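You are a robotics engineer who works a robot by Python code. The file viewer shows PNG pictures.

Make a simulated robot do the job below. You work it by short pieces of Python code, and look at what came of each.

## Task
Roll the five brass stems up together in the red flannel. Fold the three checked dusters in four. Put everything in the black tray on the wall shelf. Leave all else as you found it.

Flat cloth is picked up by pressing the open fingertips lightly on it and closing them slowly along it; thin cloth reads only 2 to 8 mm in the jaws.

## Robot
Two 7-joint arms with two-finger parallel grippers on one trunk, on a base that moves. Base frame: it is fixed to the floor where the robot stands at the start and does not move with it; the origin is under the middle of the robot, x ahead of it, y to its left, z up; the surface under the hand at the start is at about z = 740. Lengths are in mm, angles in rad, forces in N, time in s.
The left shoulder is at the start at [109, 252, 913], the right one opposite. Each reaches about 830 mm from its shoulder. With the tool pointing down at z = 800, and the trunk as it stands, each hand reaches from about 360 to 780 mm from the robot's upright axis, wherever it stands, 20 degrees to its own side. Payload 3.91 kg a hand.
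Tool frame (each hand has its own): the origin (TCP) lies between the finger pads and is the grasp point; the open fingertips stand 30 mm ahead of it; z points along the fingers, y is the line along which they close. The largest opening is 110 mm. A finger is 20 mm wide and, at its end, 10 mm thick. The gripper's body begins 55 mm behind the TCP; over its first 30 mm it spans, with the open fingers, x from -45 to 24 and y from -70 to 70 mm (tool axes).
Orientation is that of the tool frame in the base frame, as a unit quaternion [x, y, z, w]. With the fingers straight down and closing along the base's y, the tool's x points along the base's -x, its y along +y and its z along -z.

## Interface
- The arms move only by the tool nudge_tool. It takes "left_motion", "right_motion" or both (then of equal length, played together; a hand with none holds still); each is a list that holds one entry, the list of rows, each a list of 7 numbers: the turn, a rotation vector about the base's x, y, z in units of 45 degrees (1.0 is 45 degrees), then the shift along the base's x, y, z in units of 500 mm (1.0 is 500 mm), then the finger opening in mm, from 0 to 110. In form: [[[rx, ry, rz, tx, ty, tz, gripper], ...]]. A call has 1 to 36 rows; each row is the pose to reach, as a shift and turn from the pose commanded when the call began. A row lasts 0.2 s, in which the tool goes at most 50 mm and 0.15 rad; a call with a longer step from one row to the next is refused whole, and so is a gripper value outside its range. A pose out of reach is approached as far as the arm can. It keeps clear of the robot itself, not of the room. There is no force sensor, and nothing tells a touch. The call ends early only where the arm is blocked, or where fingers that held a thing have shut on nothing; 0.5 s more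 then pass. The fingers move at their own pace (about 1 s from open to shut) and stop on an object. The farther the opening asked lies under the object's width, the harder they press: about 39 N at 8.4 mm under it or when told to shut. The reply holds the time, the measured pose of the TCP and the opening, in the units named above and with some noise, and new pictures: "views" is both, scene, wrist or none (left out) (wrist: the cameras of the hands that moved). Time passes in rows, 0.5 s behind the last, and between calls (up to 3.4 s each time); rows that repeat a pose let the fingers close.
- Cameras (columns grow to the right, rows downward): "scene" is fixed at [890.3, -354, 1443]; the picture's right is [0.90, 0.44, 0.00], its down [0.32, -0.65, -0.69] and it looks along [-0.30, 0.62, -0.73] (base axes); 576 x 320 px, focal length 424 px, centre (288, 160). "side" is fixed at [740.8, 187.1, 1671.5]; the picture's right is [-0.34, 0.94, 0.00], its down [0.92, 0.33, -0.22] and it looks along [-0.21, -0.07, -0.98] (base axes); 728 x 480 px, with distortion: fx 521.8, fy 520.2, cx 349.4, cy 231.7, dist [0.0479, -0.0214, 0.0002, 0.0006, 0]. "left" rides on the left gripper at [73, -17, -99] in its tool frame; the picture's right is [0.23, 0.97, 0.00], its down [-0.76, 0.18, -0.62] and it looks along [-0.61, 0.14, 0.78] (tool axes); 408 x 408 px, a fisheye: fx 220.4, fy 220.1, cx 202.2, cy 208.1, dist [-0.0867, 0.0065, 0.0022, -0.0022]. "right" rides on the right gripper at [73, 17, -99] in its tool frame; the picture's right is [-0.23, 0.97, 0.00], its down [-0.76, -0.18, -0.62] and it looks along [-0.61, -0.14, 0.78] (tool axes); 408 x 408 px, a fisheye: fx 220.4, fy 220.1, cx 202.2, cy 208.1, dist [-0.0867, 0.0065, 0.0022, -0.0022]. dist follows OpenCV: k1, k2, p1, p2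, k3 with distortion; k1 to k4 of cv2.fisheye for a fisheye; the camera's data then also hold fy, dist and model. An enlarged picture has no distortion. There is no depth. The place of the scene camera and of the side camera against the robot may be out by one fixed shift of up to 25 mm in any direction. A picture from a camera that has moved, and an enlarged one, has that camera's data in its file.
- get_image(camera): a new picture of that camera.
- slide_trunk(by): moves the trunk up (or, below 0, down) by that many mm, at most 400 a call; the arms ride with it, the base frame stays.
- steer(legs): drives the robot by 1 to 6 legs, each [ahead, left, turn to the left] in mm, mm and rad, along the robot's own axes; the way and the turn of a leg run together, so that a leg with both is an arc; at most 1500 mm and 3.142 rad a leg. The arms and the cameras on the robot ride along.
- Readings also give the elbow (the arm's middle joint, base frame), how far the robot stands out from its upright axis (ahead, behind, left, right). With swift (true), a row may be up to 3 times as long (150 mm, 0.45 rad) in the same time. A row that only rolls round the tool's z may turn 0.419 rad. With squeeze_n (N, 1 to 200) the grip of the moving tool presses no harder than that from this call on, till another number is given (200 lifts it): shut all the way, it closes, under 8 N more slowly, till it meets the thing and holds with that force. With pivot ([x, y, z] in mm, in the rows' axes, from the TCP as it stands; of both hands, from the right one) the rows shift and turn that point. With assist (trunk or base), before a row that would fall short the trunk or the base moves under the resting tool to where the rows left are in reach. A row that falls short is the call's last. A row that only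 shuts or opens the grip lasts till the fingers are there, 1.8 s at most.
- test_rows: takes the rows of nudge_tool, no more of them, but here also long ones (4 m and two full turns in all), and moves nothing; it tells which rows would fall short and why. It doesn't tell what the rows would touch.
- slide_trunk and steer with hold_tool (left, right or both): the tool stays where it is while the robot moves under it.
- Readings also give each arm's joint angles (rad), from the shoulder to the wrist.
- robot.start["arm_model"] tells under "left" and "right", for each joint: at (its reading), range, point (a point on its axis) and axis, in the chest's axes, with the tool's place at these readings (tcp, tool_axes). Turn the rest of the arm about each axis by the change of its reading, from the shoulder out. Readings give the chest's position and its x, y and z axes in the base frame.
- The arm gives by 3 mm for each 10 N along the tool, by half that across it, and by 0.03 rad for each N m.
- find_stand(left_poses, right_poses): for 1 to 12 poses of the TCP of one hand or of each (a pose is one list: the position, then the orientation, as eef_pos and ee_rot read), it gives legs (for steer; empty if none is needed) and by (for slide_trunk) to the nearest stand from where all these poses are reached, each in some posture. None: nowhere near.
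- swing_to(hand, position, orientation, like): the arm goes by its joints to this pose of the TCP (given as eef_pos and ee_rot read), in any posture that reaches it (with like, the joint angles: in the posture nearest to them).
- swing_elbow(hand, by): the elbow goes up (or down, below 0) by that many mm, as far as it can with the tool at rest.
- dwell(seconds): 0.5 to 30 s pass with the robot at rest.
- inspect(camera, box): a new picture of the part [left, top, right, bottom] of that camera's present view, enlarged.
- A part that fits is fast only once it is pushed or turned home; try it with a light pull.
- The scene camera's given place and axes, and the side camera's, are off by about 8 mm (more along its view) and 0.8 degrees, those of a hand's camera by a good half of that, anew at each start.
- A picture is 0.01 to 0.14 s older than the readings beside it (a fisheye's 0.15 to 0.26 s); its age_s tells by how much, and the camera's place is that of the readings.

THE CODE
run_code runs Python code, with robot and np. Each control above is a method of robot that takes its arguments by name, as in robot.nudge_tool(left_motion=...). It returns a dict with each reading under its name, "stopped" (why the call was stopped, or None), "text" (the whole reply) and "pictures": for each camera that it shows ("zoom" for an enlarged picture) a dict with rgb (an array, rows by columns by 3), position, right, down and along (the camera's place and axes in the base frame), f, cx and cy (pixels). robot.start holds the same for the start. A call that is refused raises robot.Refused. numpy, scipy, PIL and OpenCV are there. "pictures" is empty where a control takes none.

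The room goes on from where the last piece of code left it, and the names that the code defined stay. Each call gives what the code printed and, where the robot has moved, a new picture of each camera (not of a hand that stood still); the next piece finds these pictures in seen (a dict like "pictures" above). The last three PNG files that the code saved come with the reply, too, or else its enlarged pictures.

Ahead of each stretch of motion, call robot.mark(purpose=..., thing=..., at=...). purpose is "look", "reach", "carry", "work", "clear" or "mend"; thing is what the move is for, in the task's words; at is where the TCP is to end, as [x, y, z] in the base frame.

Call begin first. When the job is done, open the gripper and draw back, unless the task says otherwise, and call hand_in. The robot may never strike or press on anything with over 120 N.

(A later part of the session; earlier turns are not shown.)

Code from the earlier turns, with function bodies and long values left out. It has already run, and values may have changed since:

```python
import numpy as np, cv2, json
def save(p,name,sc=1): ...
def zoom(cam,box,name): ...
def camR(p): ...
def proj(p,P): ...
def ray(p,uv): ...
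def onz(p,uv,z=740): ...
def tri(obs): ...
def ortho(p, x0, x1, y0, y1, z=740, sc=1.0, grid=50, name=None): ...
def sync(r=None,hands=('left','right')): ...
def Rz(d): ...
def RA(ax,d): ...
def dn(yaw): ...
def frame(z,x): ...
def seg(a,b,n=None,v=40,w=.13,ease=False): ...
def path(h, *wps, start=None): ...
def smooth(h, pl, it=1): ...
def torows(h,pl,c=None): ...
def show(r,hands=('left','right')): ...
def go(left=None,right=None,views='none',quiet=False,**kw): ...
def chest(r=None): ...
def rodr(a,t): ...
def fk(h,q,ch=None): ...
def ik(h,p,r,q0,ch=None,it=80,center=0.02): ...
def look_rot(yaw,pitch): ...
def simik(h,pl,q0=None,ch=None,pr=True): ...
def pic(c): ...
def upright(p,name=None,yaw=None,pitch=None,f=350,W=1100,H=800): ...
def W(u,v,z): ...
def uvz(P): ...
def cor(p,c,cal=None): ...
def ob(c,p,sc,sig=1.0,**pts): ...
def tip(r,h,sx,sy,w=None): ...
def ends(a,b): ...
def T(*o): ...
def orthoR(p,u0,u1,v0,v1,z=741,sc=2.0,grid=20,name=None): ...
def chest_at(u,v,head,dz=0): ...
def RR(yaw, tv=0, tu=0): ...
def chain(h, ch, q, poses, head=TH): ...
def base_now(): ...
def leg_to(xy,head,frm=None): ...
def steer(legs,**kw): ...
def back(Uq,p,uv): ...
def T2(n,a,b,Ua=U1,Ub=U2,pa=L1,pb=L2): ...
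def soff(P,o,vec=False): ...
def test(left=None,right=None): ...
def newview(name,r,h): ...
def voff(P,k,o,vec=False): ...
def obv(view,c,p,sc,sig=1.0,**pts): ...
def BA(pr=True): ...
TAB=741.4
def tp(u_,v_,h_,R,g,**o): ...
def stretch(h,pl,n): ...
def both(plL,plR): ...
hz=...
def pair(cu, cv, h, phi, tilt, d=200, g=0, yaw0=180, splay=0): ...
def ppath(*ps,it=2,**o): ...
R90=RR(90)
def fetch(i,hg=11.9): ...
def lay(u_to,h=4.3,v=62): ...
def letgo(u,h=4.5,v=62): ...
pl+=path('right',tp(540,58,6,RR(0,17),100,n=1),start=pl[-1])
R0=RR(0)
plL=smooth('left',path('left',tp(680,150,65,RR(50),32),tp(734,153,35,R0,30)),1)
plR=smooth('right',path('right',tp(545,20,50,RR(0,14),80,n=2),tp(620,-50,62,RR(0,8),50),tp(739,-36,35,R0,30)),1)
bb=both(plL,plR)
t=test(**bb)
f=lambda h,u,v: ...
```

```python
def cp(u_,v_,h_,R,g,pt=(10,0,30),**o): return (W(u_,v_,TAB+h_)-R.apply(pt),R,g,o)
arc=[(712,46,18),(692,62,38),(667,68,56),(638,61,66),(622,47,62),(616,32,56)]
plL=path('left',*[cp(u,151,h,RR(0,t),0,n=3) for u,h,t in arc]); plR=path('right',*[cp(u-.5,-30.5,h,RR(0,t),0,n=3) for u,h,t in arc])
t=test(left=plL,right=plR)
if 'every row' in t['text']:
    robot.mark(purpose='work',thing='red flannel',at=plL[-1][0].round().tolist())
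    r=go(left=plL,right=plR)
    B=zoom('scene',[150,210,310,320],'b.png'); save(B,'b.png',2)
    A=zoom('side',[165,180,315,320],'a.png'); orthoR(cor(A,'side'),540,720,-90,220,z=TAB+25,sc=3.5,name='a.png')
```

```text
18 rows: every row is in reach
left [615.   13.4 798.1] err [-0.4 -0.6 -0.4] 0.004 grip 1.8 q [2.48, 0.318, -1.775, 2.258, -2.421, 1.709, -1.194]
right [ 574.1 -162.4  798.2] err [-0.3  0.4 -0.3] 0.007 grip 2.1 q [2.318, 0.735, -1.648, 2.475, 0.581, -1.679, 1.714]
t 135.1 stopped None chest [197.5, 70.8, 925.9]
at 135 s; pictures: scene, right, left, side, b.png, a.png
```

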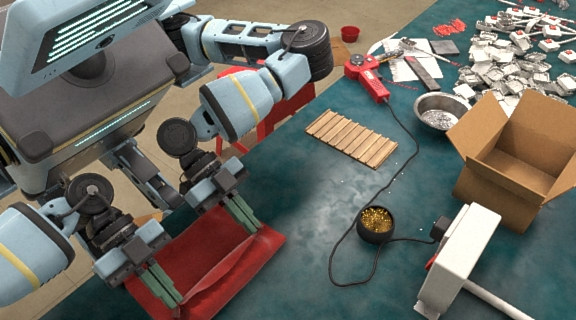

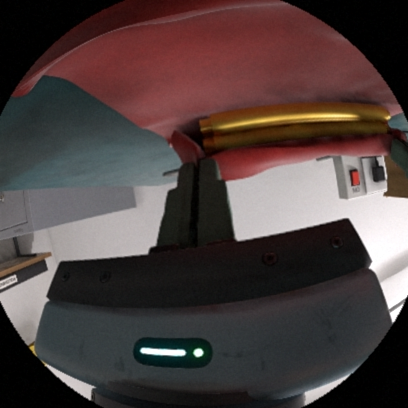

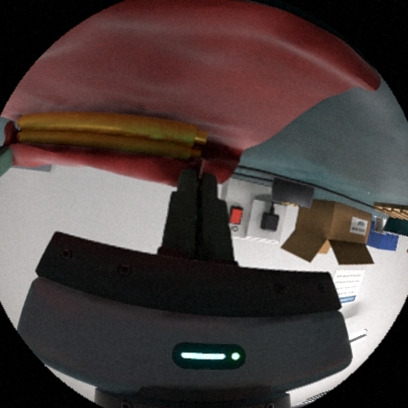

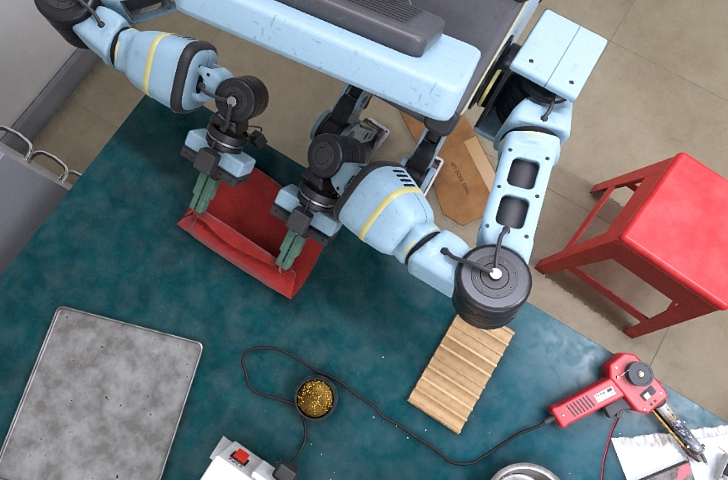

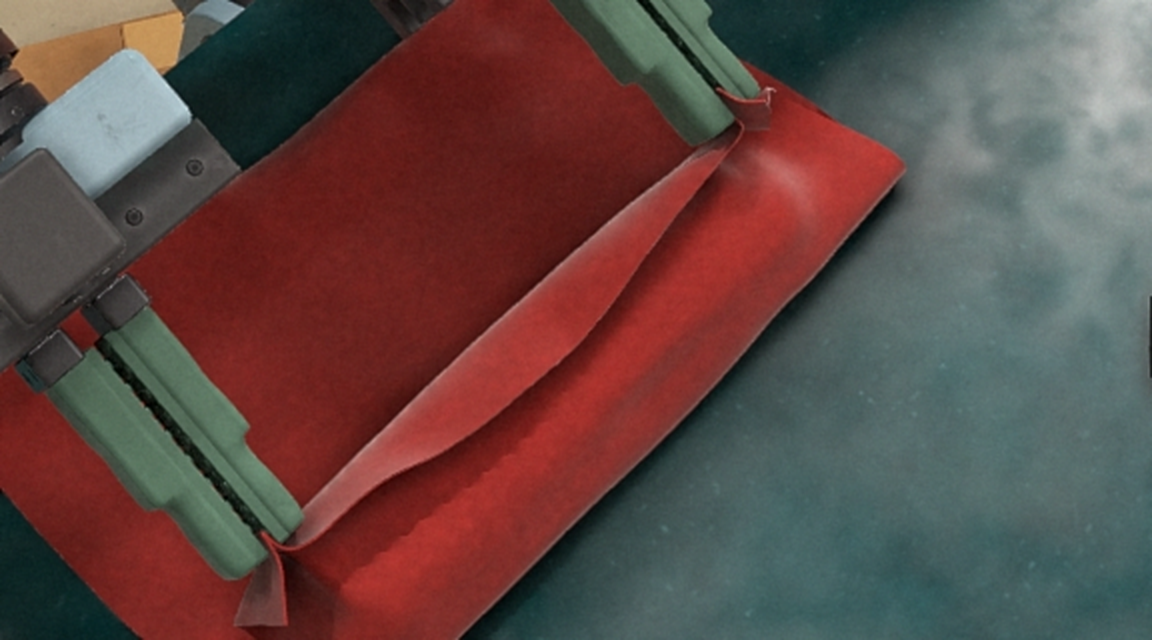

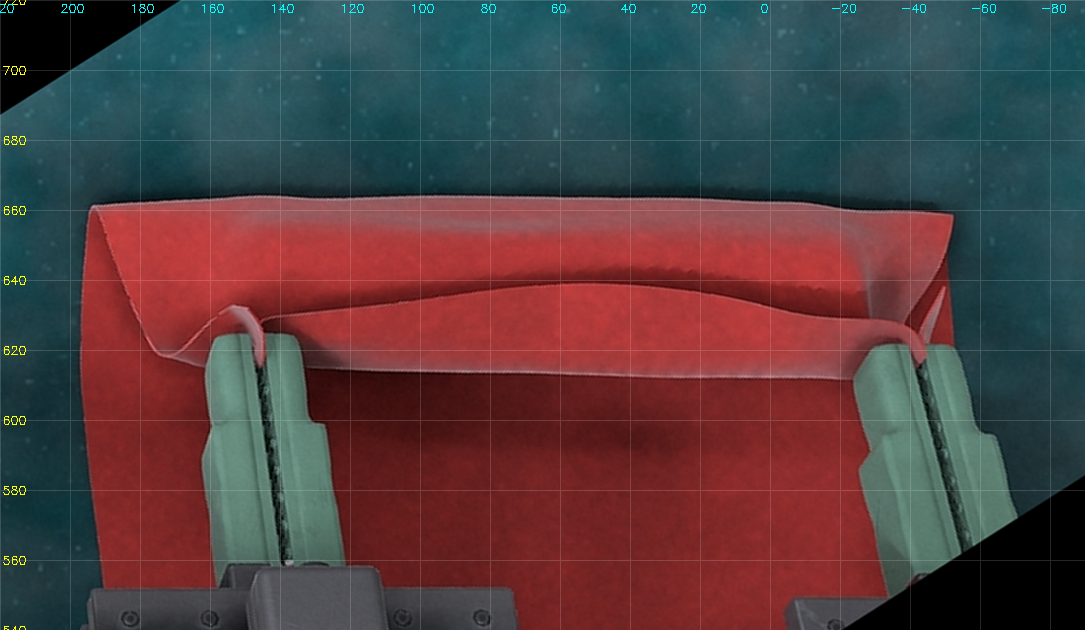

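```python
f=lambda h,v,s: path(h,cp(615.5,v+s*2,24,RR(0,52),0,n=2),cp(615.5,v+s*2,24,RR(0,52),16,n=1),cp(606,v+s*2,28,RR(0,50),16,n=1),cp(588,v+s*2,44,RR(0,40),20,n=2))
plL=f('left',151,-1); plR=f('right',-30.5,1)
t=test(left=plL,right=plR)
if 'every row' in t['text']:
    robot.mark(purpose='clear',thing='red flannel',at=plL[-1][0].round().tolist())
    r=go(left=plL,right=plR)
    B=zoom('scene',[150,210,310,320],'b.png'); save(B,'b.png',2)
    A=zoom('side',[165,180,315,320],'a.png'); orthoR(cor(A,'side'),540,720,-90,220,z=TAB+25,sc=3.5,name='a.png')
```

```text
6 rows: every row is in reach
left [594.9  15.9 814.6] err [-0.2 -0.7 -0.2] 0.005 grip 19.8 q [2.492, 0.349, -1.613, 2.203, -2.063, 1.665, -1.311]
right [ 555.7 -156.   815.2] err [0.2 0.5 0.4] 0.006 grip 19.2 q [2.388, 0.728, -1.504, 2.405, 1.031, -1.67, 1.637]
t 141.5 stopped None chest [197.1, 70.7, 927.3]
at 141 s; pictures: scene, right, left, side, b.png, a.png
```

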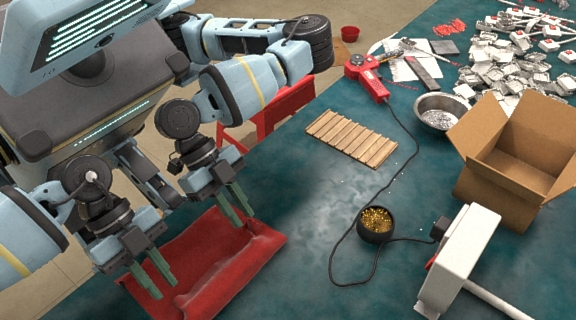

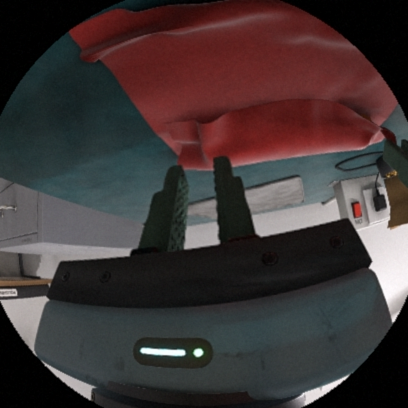

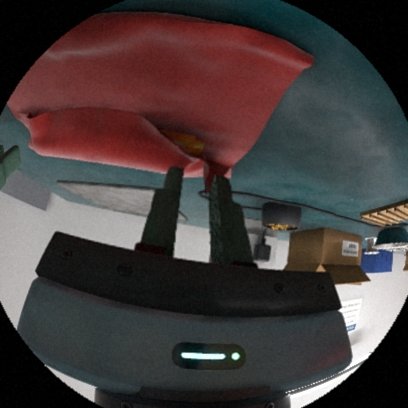

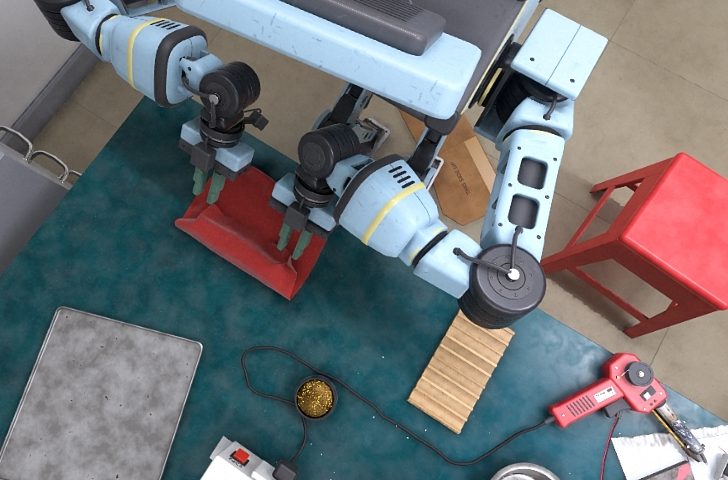

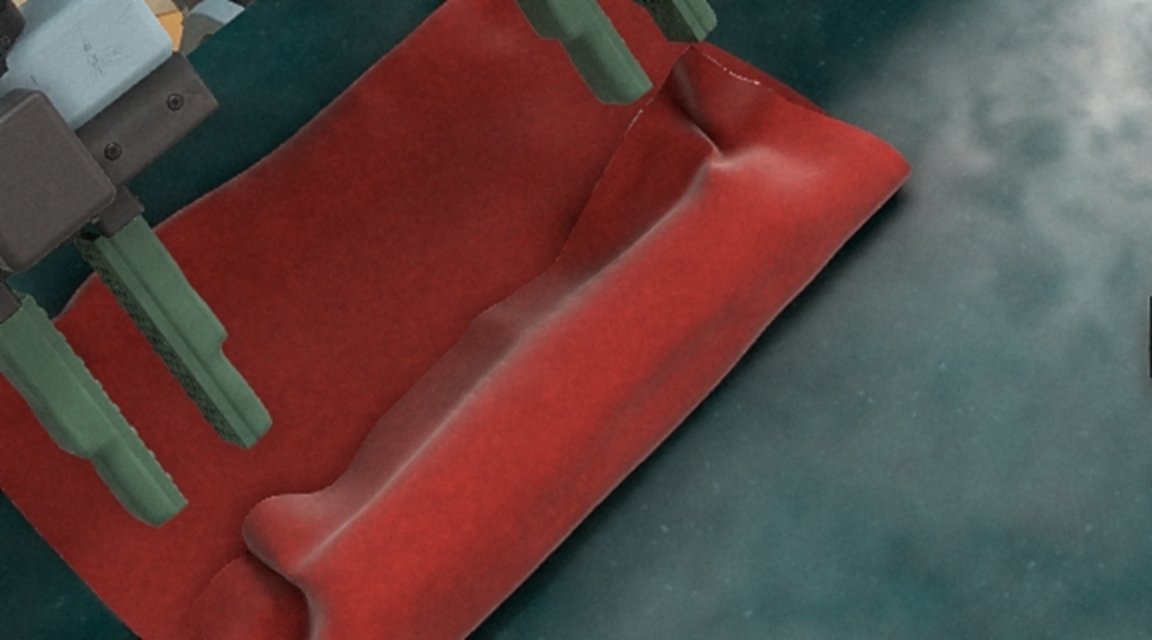

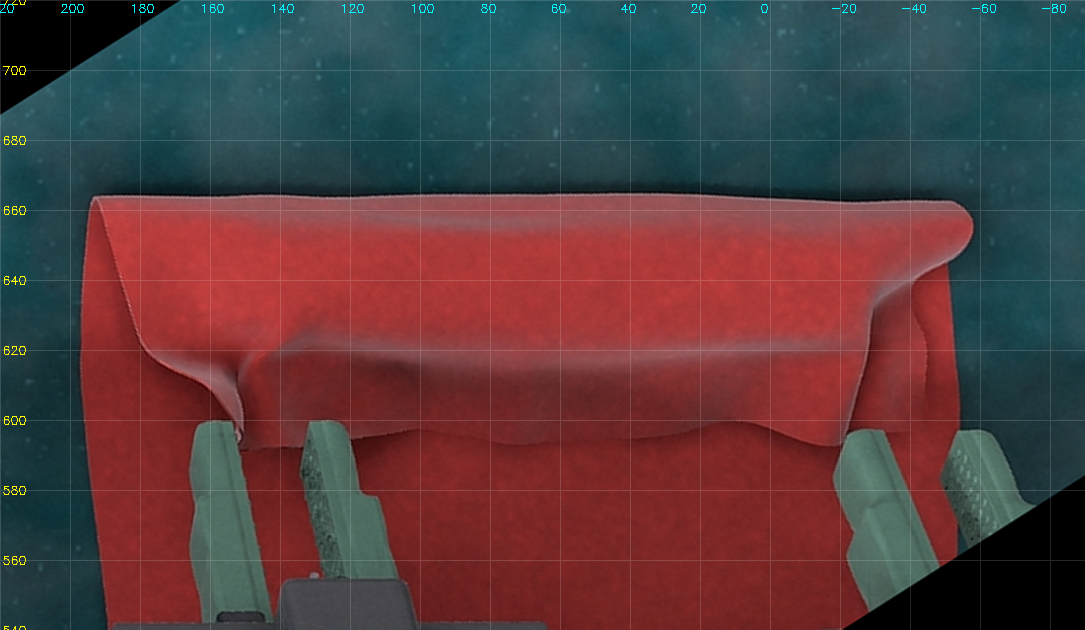

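```python
plL=path('left',tp(508,156,35,R0,30)); plR=path('right',tp(510,-31,35,R0,30))
bb=both(plL,plR); t=test(**bb)
if 'every row' in t['text']:
    robot.mark(purpose='reach',thing='red flannel',at=plL[-1][0].round().tolist())
    r=go(**bb)
    a=orthoR(cor(hz('left',W(510,150,742),90),'left'),450,600,80,220,z=TAB+1,sc=4,grid=10)
    b=orthoR(cor(hz('right',W(510,-36,742),90),'right'),450,600,-100,40,z=TAB+1,sc=4,grid=10)
    save(np.hstack([a,b]),'a.png')
    B=zoom('scene',[110,190,310,320],'b.png'); save(B,'b.png',2)
```

```text
6 rows: every row is in reach
left [529.   37.8 806.6] err [-1.  -0.9  0.2] 0.008 grip 29.7 q [2.384, 0.375, -1.419, 2.033, -1.398, 1.691, -1.475]
right [ 490.1 -143.8  807. ] err [-0.1  0.3  0.6] 0.002 grip 31.2 q [2.361, 0.707, -1.382, 2.199, 1.768, -1.73, 1.52]
t 143.3 stopped None chest [197.1, 70.6, 926.9]
at 143 s; pictures: scene, right, left, side, a.png, b.png
```

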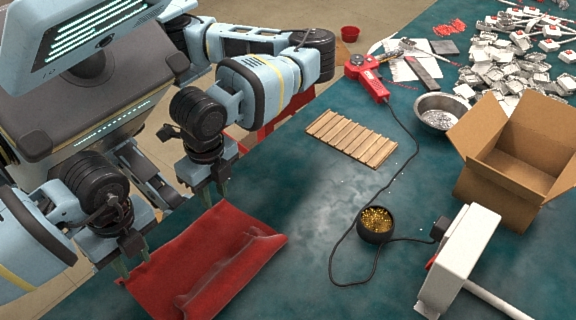

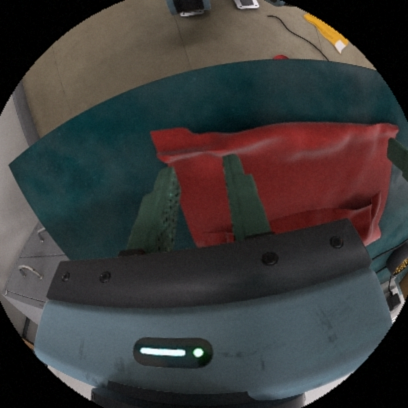

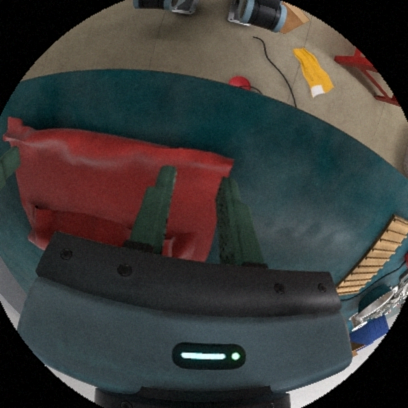

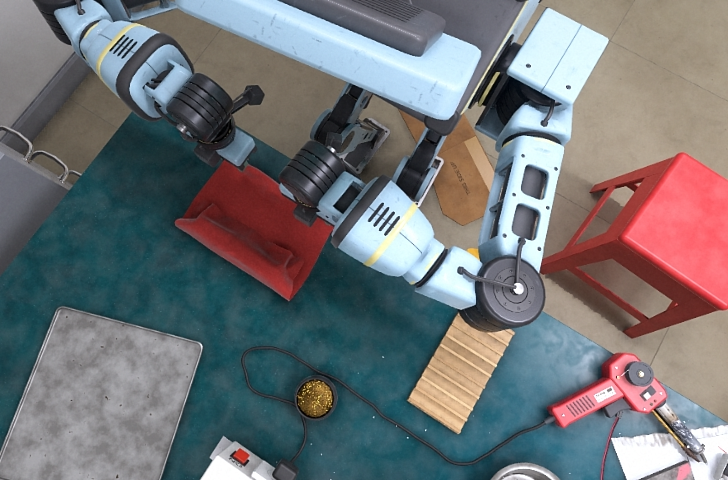

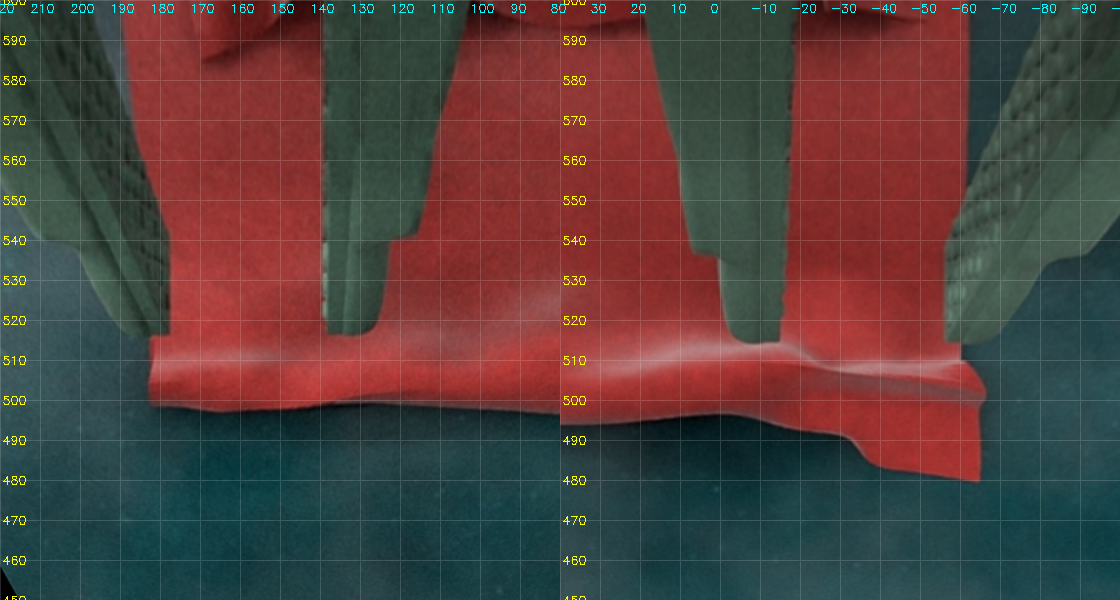

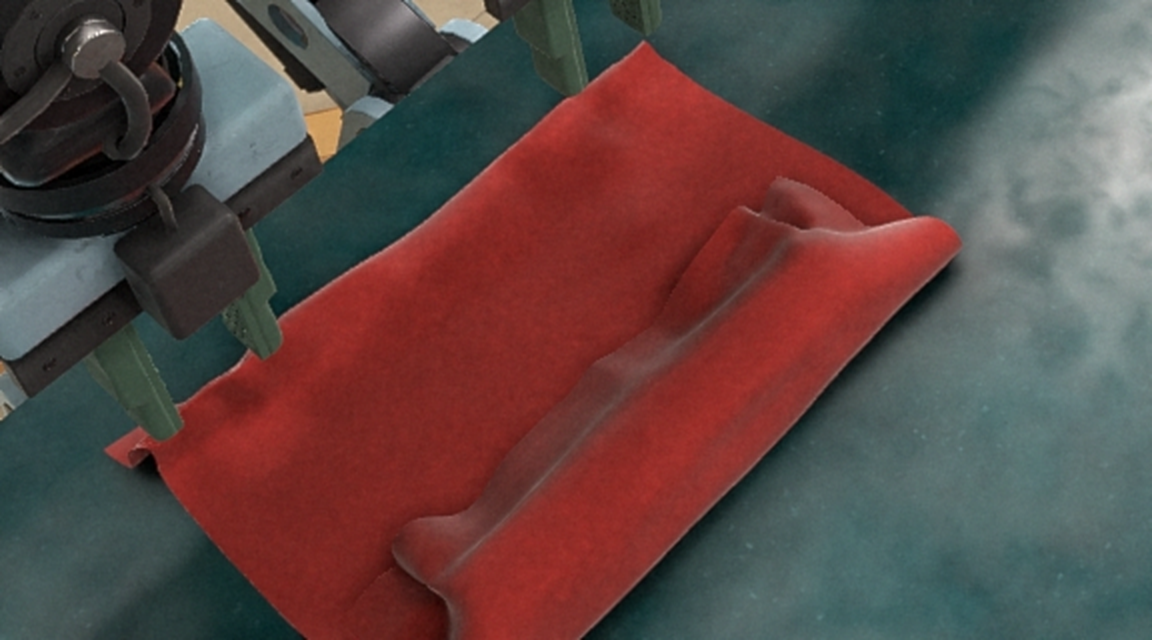

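```python
robot.mark(purpose='reach',thing='red flannel',at=W(509,155,770).round().tolist())
f=lambda h,u,v: path(h,tp(u,v,8,R0,30,n=1),tp(u,v,-.5,R0,30,n=2))
r=go(left=f('left',509,155),right=f('right',509,-33))
f=lambda h,u,v,s: path(h,tp(u,v+s*9,-.4,R0,12,n=4),tp(u,v+s*12,-.2,R0,0,n=2),tp(u,v+s*12,-.2,R0,0,n=1))
r=go(left=f('left',509,155,-1),right=f('right',509,-33,1))
robot.mark(purpose='work',thing='red flannel',at=W(518,143,810).round().tolist())
r=go(left=path('left',tp(518,143,40,R0,0,n=3)),right=path('right',tp(518,-21,40,R0,0,n=3)))
save(np.hstack([pic('left')['rgb'],pic('right')['rgb']]),'a.png',1.6)
B=zoom('scene',[110,190,310,320],'b.png'); save(B,'b.png',2)
```

```text
left [529.9  36.6 772.5] err [-0.9 -0.9  1.6] 0.004 grip 29.7 q [2.344, 0.375, -1.48, 2.044, -1.463, 1.646, -1.475]
right [ 488.4 -145.4  772.5] err [-0.4  0.4  1.6] 0.002 grip 30.3 q [2.297, 0.723, -1.422, 2.229, 1.681, -1.691, 1.522]
t 144.4 stopped None chest [197.1, 70.9, 926.0]
left [527.7  25.8 772.6] err [-0.4  0.   1.4] 0.006 grip 1.8 q [2.344, 0.339, -1.484, 2.019, -1.468, 1.648, -1.463]
right [ 491.5 -134.1  772.4] err [0.  0.  1.2] 0.005 grip 1.8 q [2.314, 0.682, -1.443, 2.211, 1.684, -1.679, 1.541]
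t 146.0 stopped None chest [197.0, 71.0, 926.4]
left [536.3  23.4 811.1] err [-0.6 -0.3 -0.3] 0.004 grip 1.5 q [2.398, 0.332, -1.422, 1.965, -1.393, 1.702, -1.496]
right [ 500.6 -135.8  811.6] err [0.4 0.3 0.2] 0.005 grip 1.8 q [2.375, 0.667, -1.384, 2.152, 1.773, -1.737, 1.513]
t 147.1 stopped None chest [197.3, 70.8, 926.3]
at 147 s; pictures: scene, right, left, side, a.png, b.png
```

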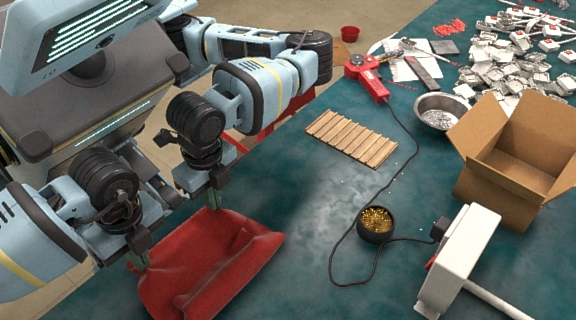

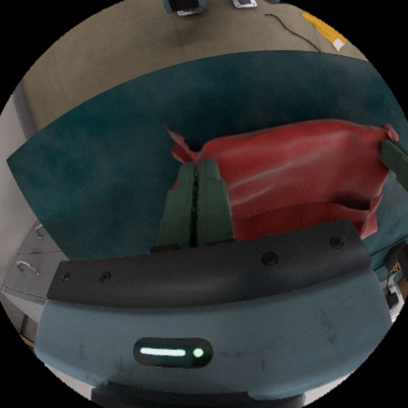

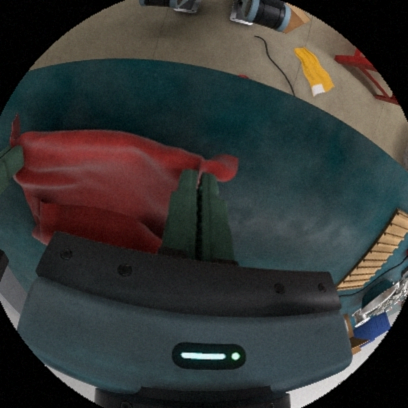

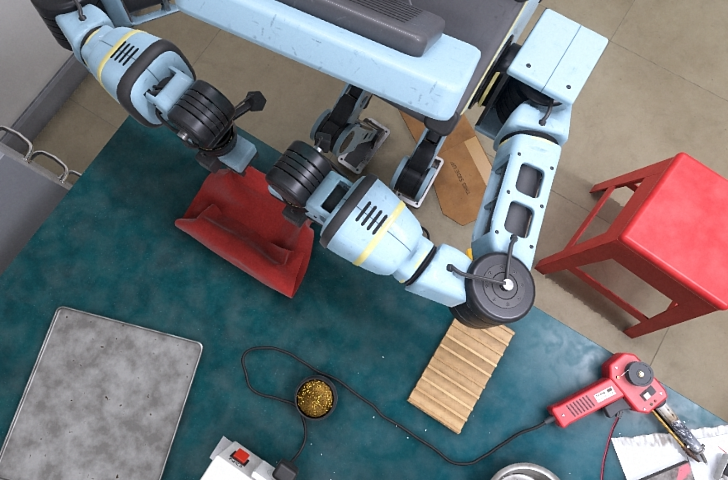

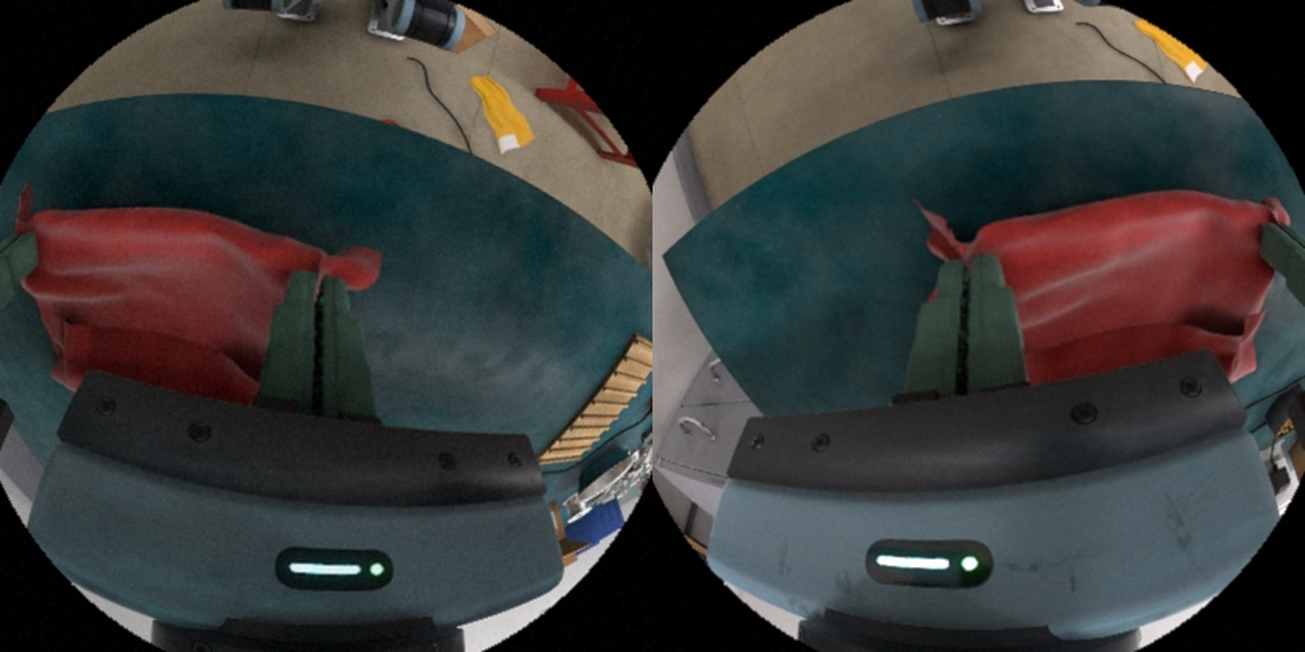

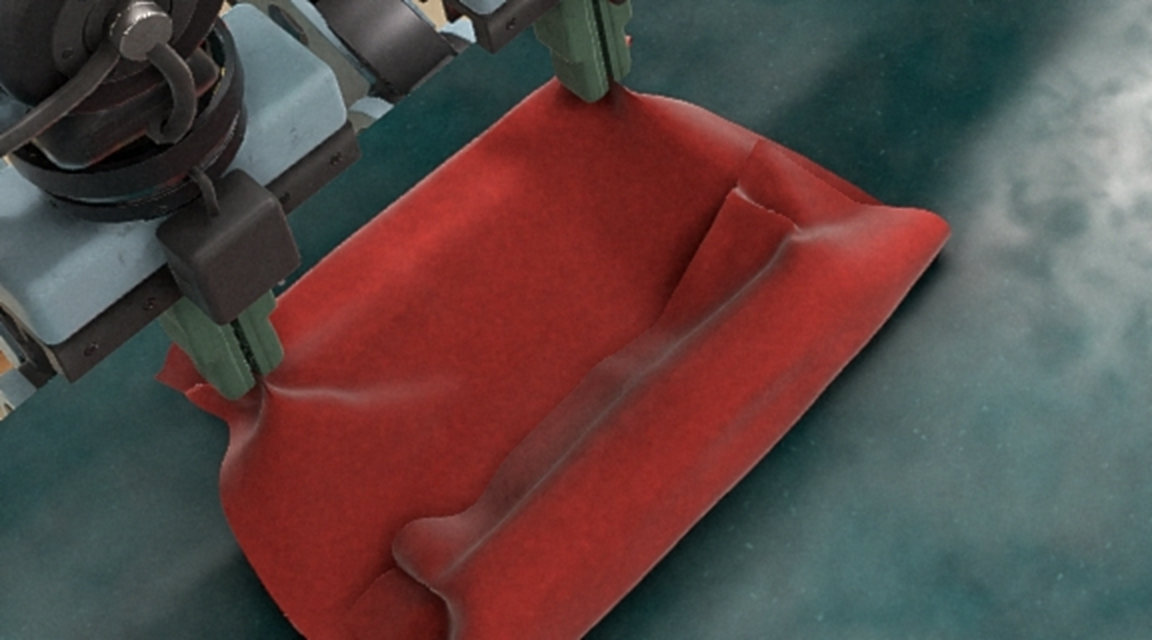

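```python
arc=[(549,69,0,2),(580,89,-5,2),(615,96.5,-10,2),(640,94,-14,2),(659,85,-17,2),(683,61,-20,2),(691,34,-22,2),(688,20,-22,2)]
PT=(-10,0,30)
plL=path('left',*[cp(u,144,h,RR(0,t),0,PT,n=n) for u,h,t,n in arc]); plR=path('right',*[cp(u,-22,h,RR(0,t),0,PT,n=n) for u,h,t,n in arc])
t=test(left=plL,right=plR)
if 'every row' in t['text']:
    robot.mark(purpose='work',thing='red flannel',at=plL[-1][0].round().tolist())
    r=go(left=plL,right=plR)
    save(np.hstack([pic('left')['rgb'],pic('right')['rgb']]),'a.png',1.6)
```

```text
16 rows: every row is in reach
left [704.4 -13.7 793.2] err [-0.3 -0.   0.2] 0.004 grip 1.5 q [2.4, -0.002, -1.639, 0.78, -1.159, 1.881, -2.32]
right [ 667.5 -175.7  793.2] err [-0.1 -0.2  0.2] 0.005 grip 1.8 q [2.433, 0.312, -1.689, 1.068, 2.002, -1.854, 0.794]
t 150.8 stopped None chest [197.1, 70.5, 927.1]
at 151 s; pictures: scene, right, left, side, a.png
```

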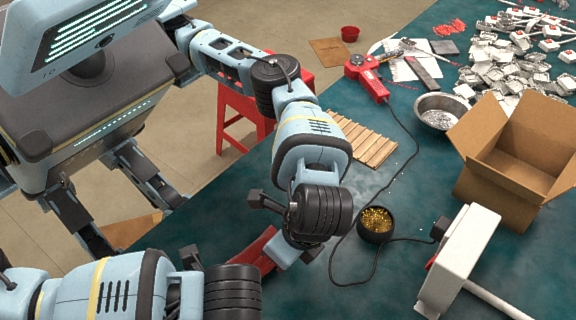

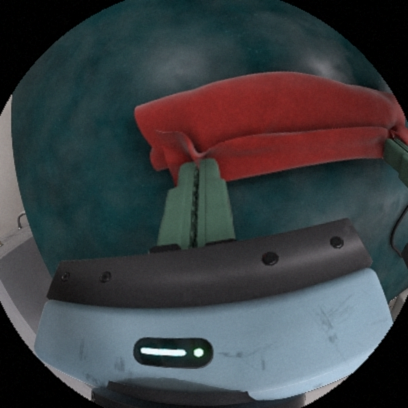

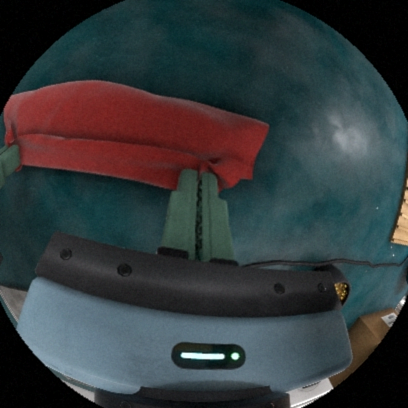

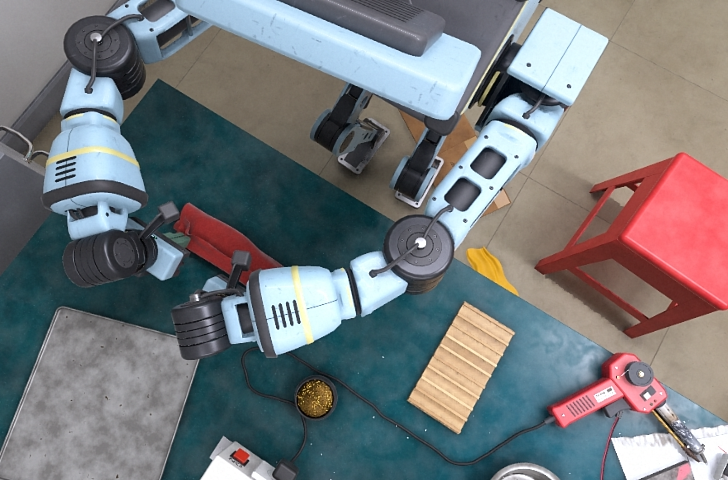

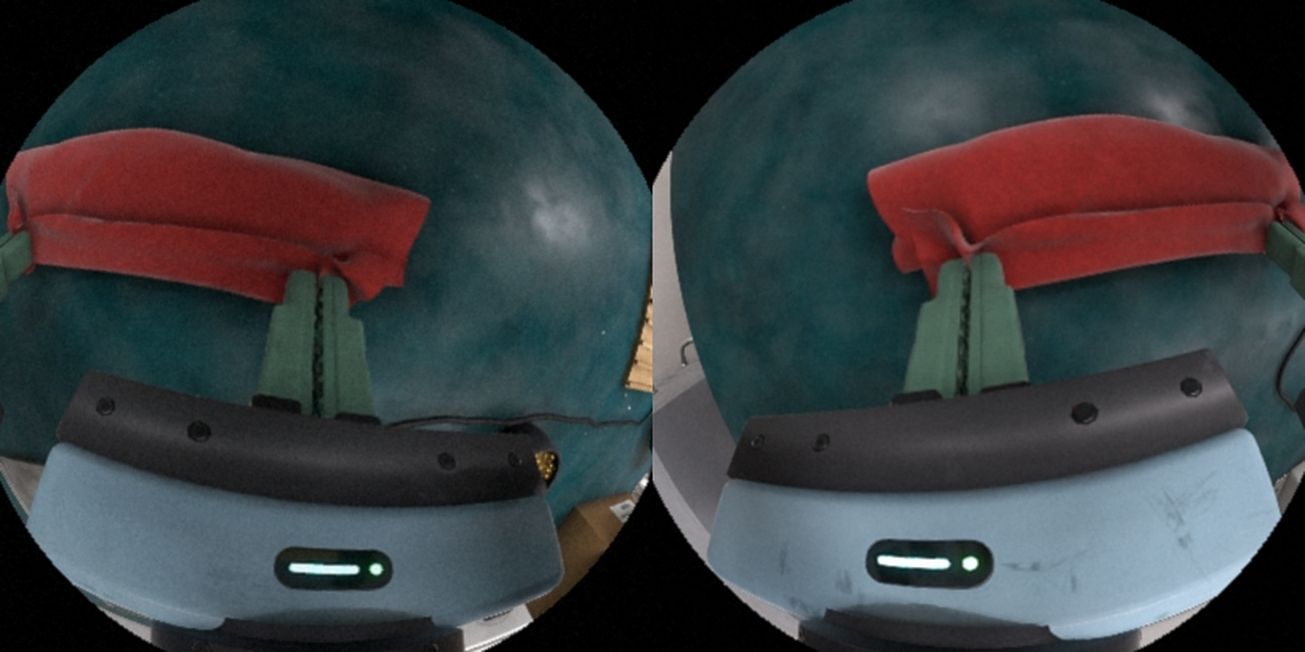

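```python
a=orthoR(cor(hz('left',W(650,110,760),110),'left'),590,720,20,220,z=TAB+22,sc=4,grid=10)
b=orthoR(cor(hz('right',W(650,10,760),110),'right'),590,720,-90,110,z=TAB+22,sc=4,grid=10)
save(np.vstack([a,b]),'a.png')
A=zoom('side',[165,190,295,290],'c.png'); save(A,'c.png',1.5)
```

```text
at 151 s; pictures: a.png, c.png
```

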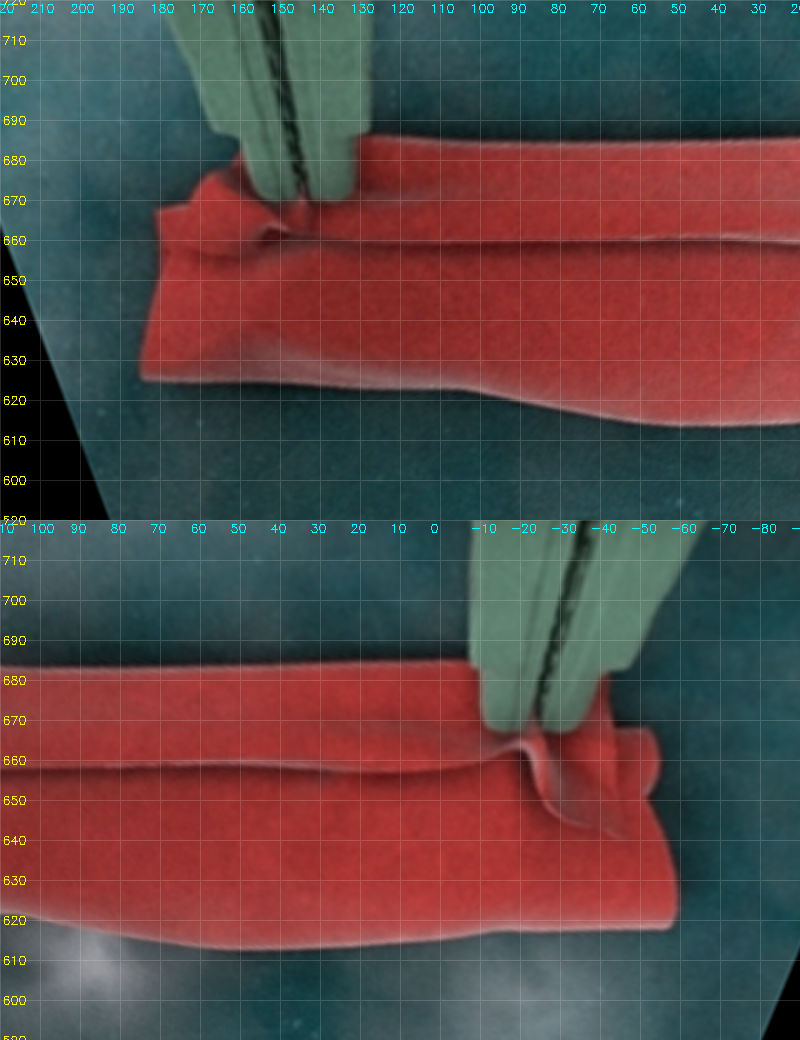

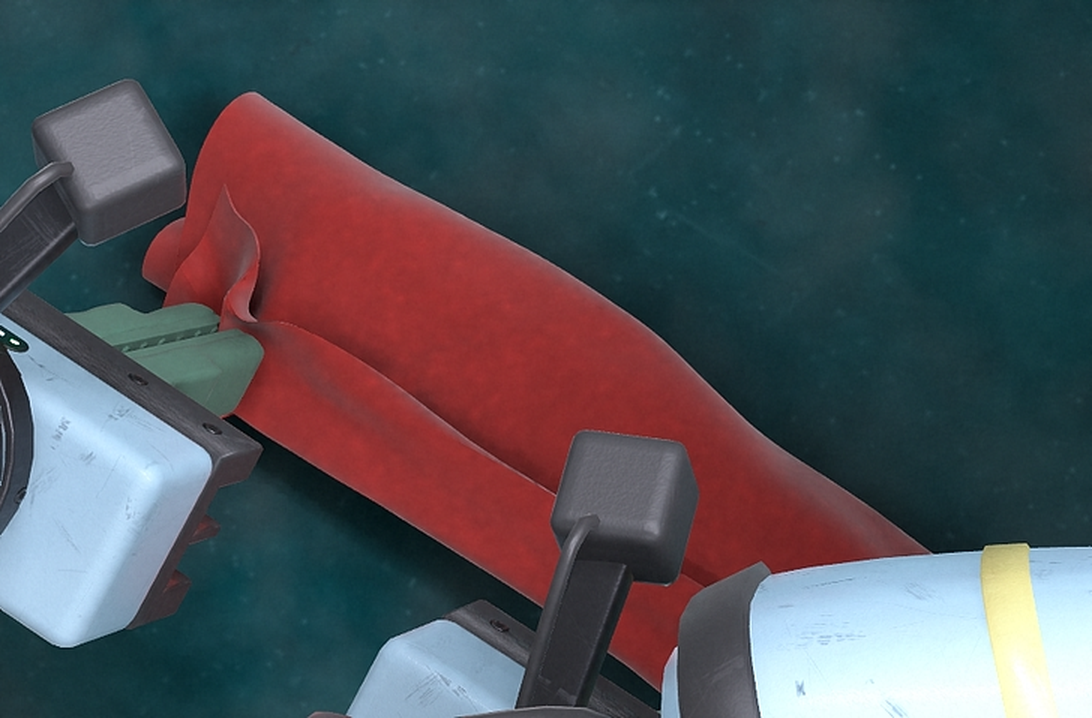

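```python
f=lambda h,v,s: path(h,cp(688,v+s*3,13,RR(0,-22),0,PT,n=2),cp(688,v+s*3,13,RR(0,-22),16,PT,n=1),cp(700,v+s*3,14,RR(0,-18),16,PT,n=1),cp(722,v+s*3,24,RR(0,-10),16,PT,n=2),cp(724,v,50,RR(0,-4),30,PT,n=1))
plL=f('left',144,-1); plR=f('right',-22,1)
t=test(left=plL,right=plR)
if 'every row' in t['text']:
    robot.mark(purpose='clear',thing='red flannel',at=plL[-1][0].round().tolist())
    r=go(left=plL,right=plR)
    a=orthoR(cor(hz('left',W(650,110,760),110),'left'),590,730,20,220,z=TAB+15,sc=4,grid=10)
    b=orthoR(cor(hz('right',W(650,10,760),110),'right'),590,730,-90,110,z=TAB+15,sc=4,grid=10)
    save(np.vstack([a,b]),'a.png')
```

```text
7 rows: every row is in reach
left [729.6 -19.7 821.9] err [-0.6 -0.2 -0.1] 0.002 grip 29.7 q [2.496, 0.087, -1.649, 1.0, -1.302, 1.682, -2.234]
right [ 693.1 -181.4  822.4] err [-0.  -0.1  0.4] 0.004 grip 29.7 q [2.532, 0.377, -1.703, 1.229, 1.859, -1.665, 0.85]
t 153.1 stopped None chest [197.1, 70.5, 926.6]
at 153 s; pictures: scene, right, left, side, a.png
```

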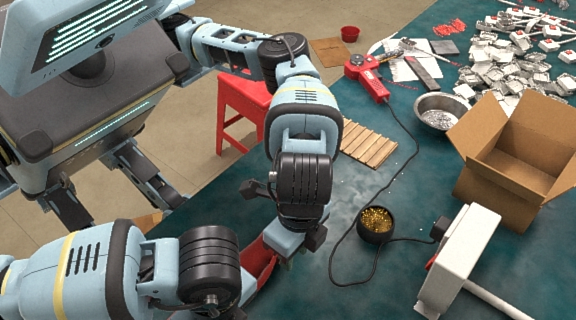

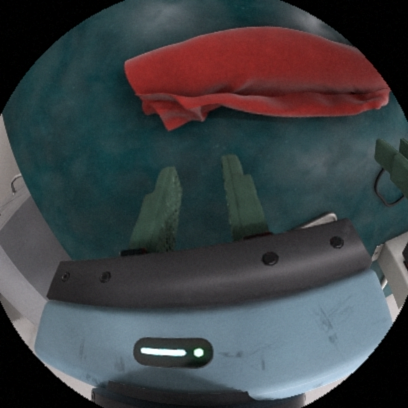

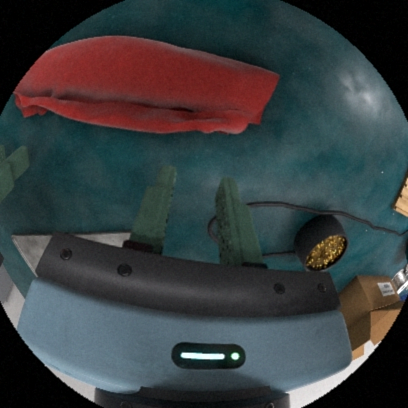

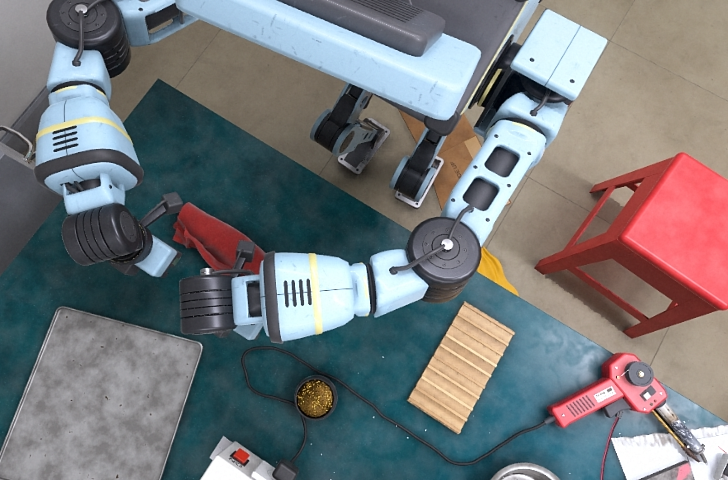

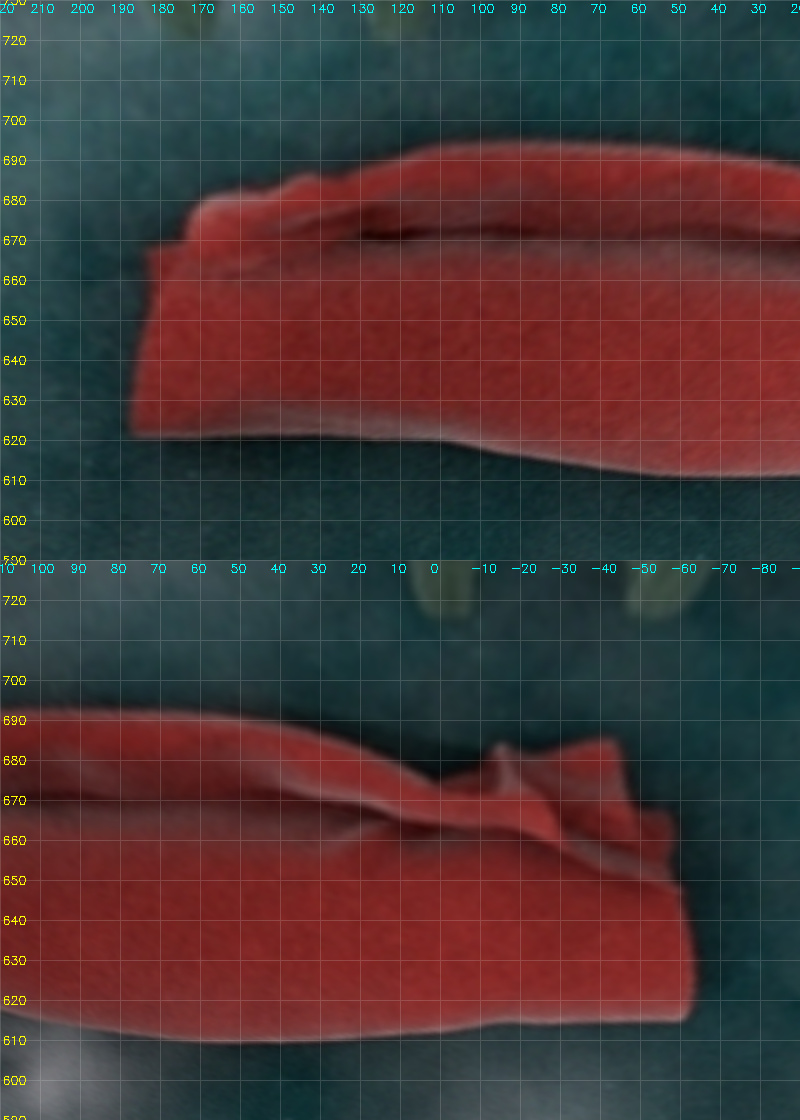

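```python
a=zoom('left',[130,45,290,150],'a.png'); save(a,'a.png',2.3)
b=zoom('right',[115,30,265,140],'b.png'); save(b,'b.png',2.3)
A=zoom('side',[165,195,265,275],'c.png'); save(A,'c.png',1.3)
```

```text
at 153 s; pictures: a.png, b.png, c.png
```

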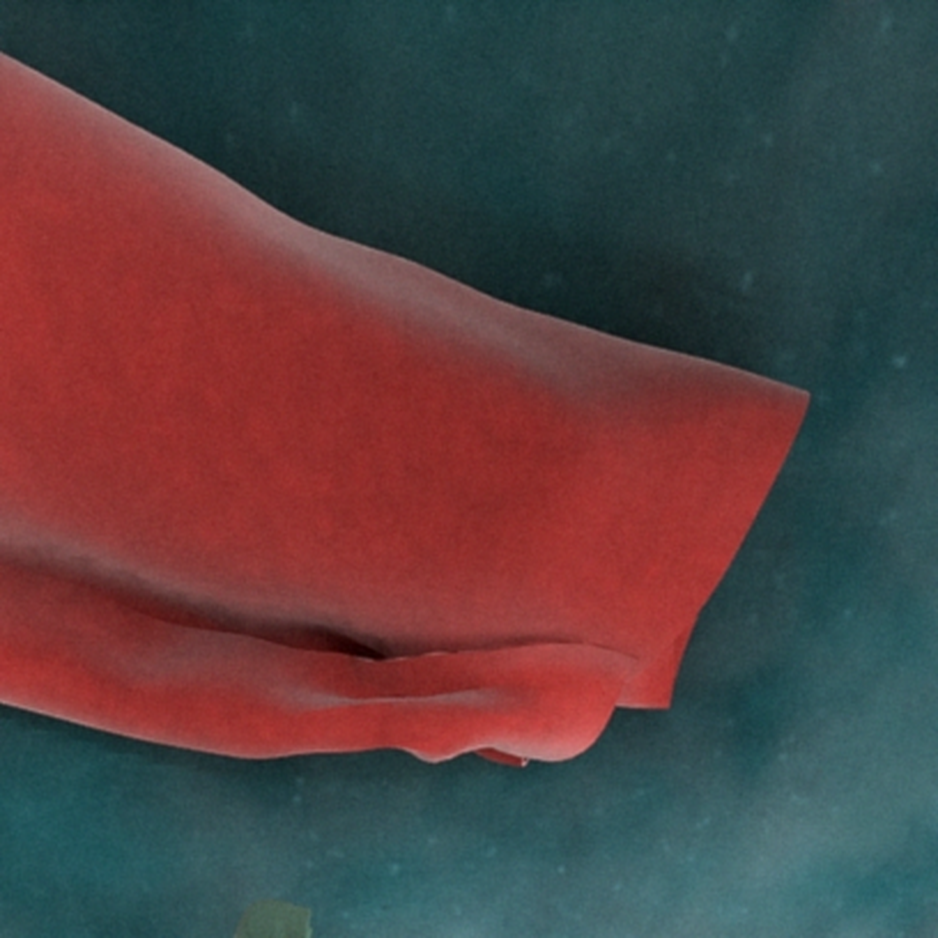

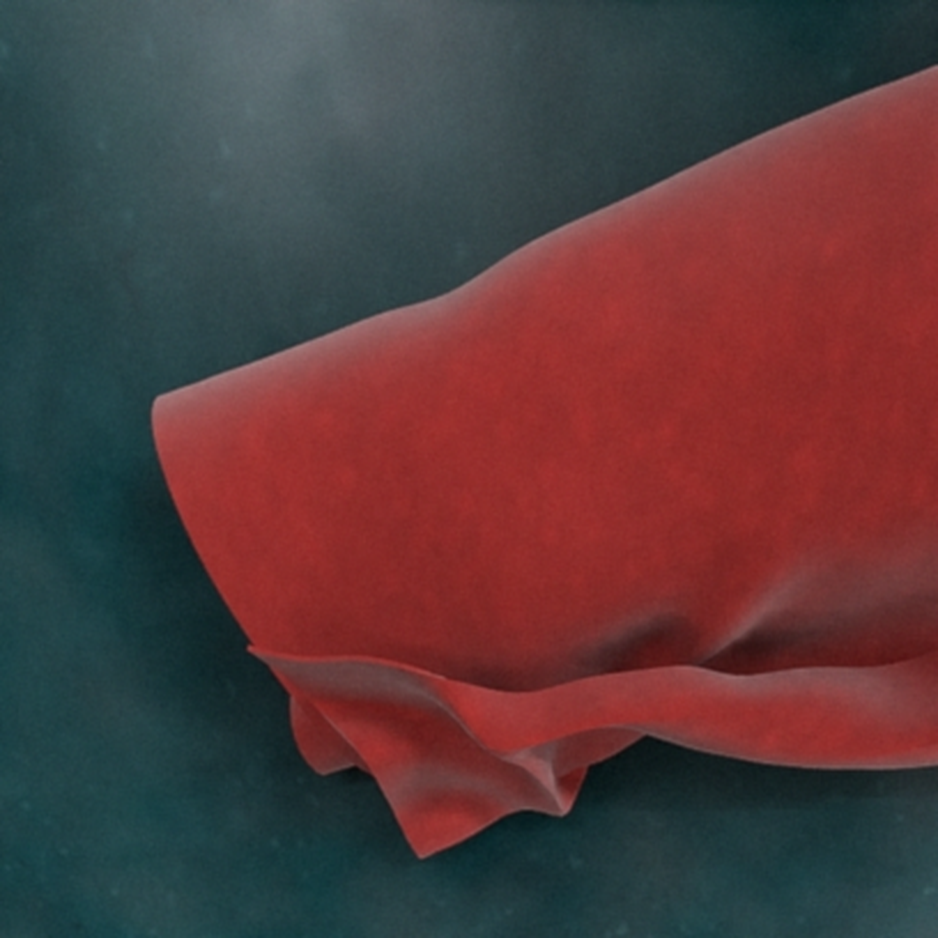

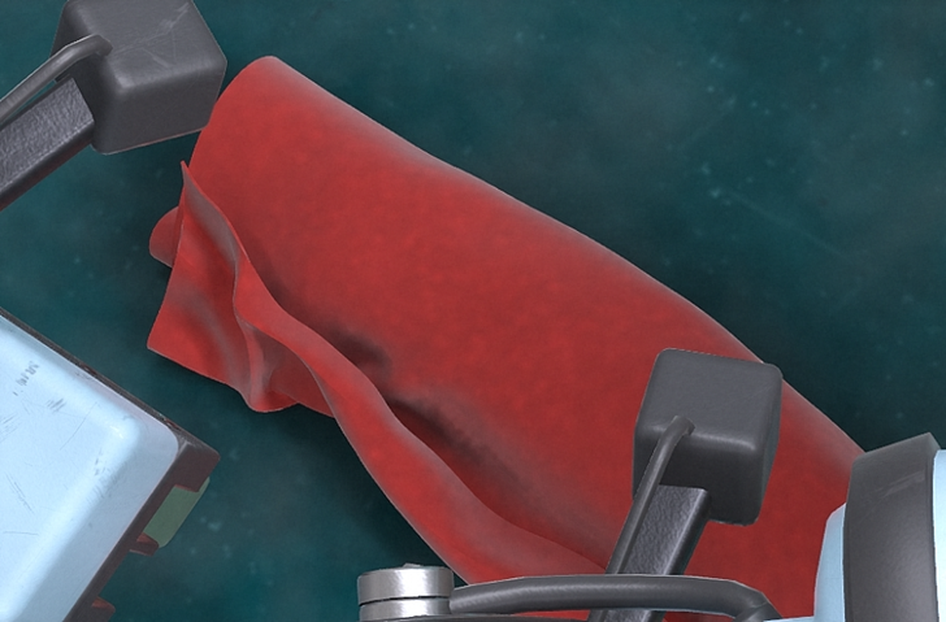

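```python
def fg(near,far,h,v=62,**o): return tp((near+far)/2,v,h,R90,far-near,**o)
plL=smooth('left',path('left',tp(680,95,62,RR(45),45),fg(603,656,44)),1)
plR=smooth('right',path('right',tp(700,-110,70,RR(30),50),tp(620,-150,70,RR(70,0,20),70)),1)
bb=both(plL,plR); t=test(**bb)
if 'every row' in t['text']:
    robot.mark(purpose='reach',thing='flannel roll',at=W(640,62,774).round().tolist())
    r=go(**bb)
    C=hz('left',W(650,30,760),110,'b.png',2.3)
    orthoR(cor(C,'left'),590,730,-70,140,z=TAB+18,sc=4,grid=10,name='a.png')
```

```text
14 rows: every row is in reach
left [627.5 -80.5 815.4] err [ 0.  -0.4  0. ] 0.004 grip 51.6 q [2.639, 0.017, -1.775, 1.326, -1.175, 1.478, -0.328]
right [ 568.6 -294.2  840.2] err [0.  0.4 0.6] 0.004 grip 70.8 q [2.487, 1.051, -1.518, 1.791, 1.974, -1.525, -0.436]
t 156.8 stopped None chest [198.0, 70.5, 924.0]
at 157 s; pictures: scene, right, left, side, b.png, a.png
```

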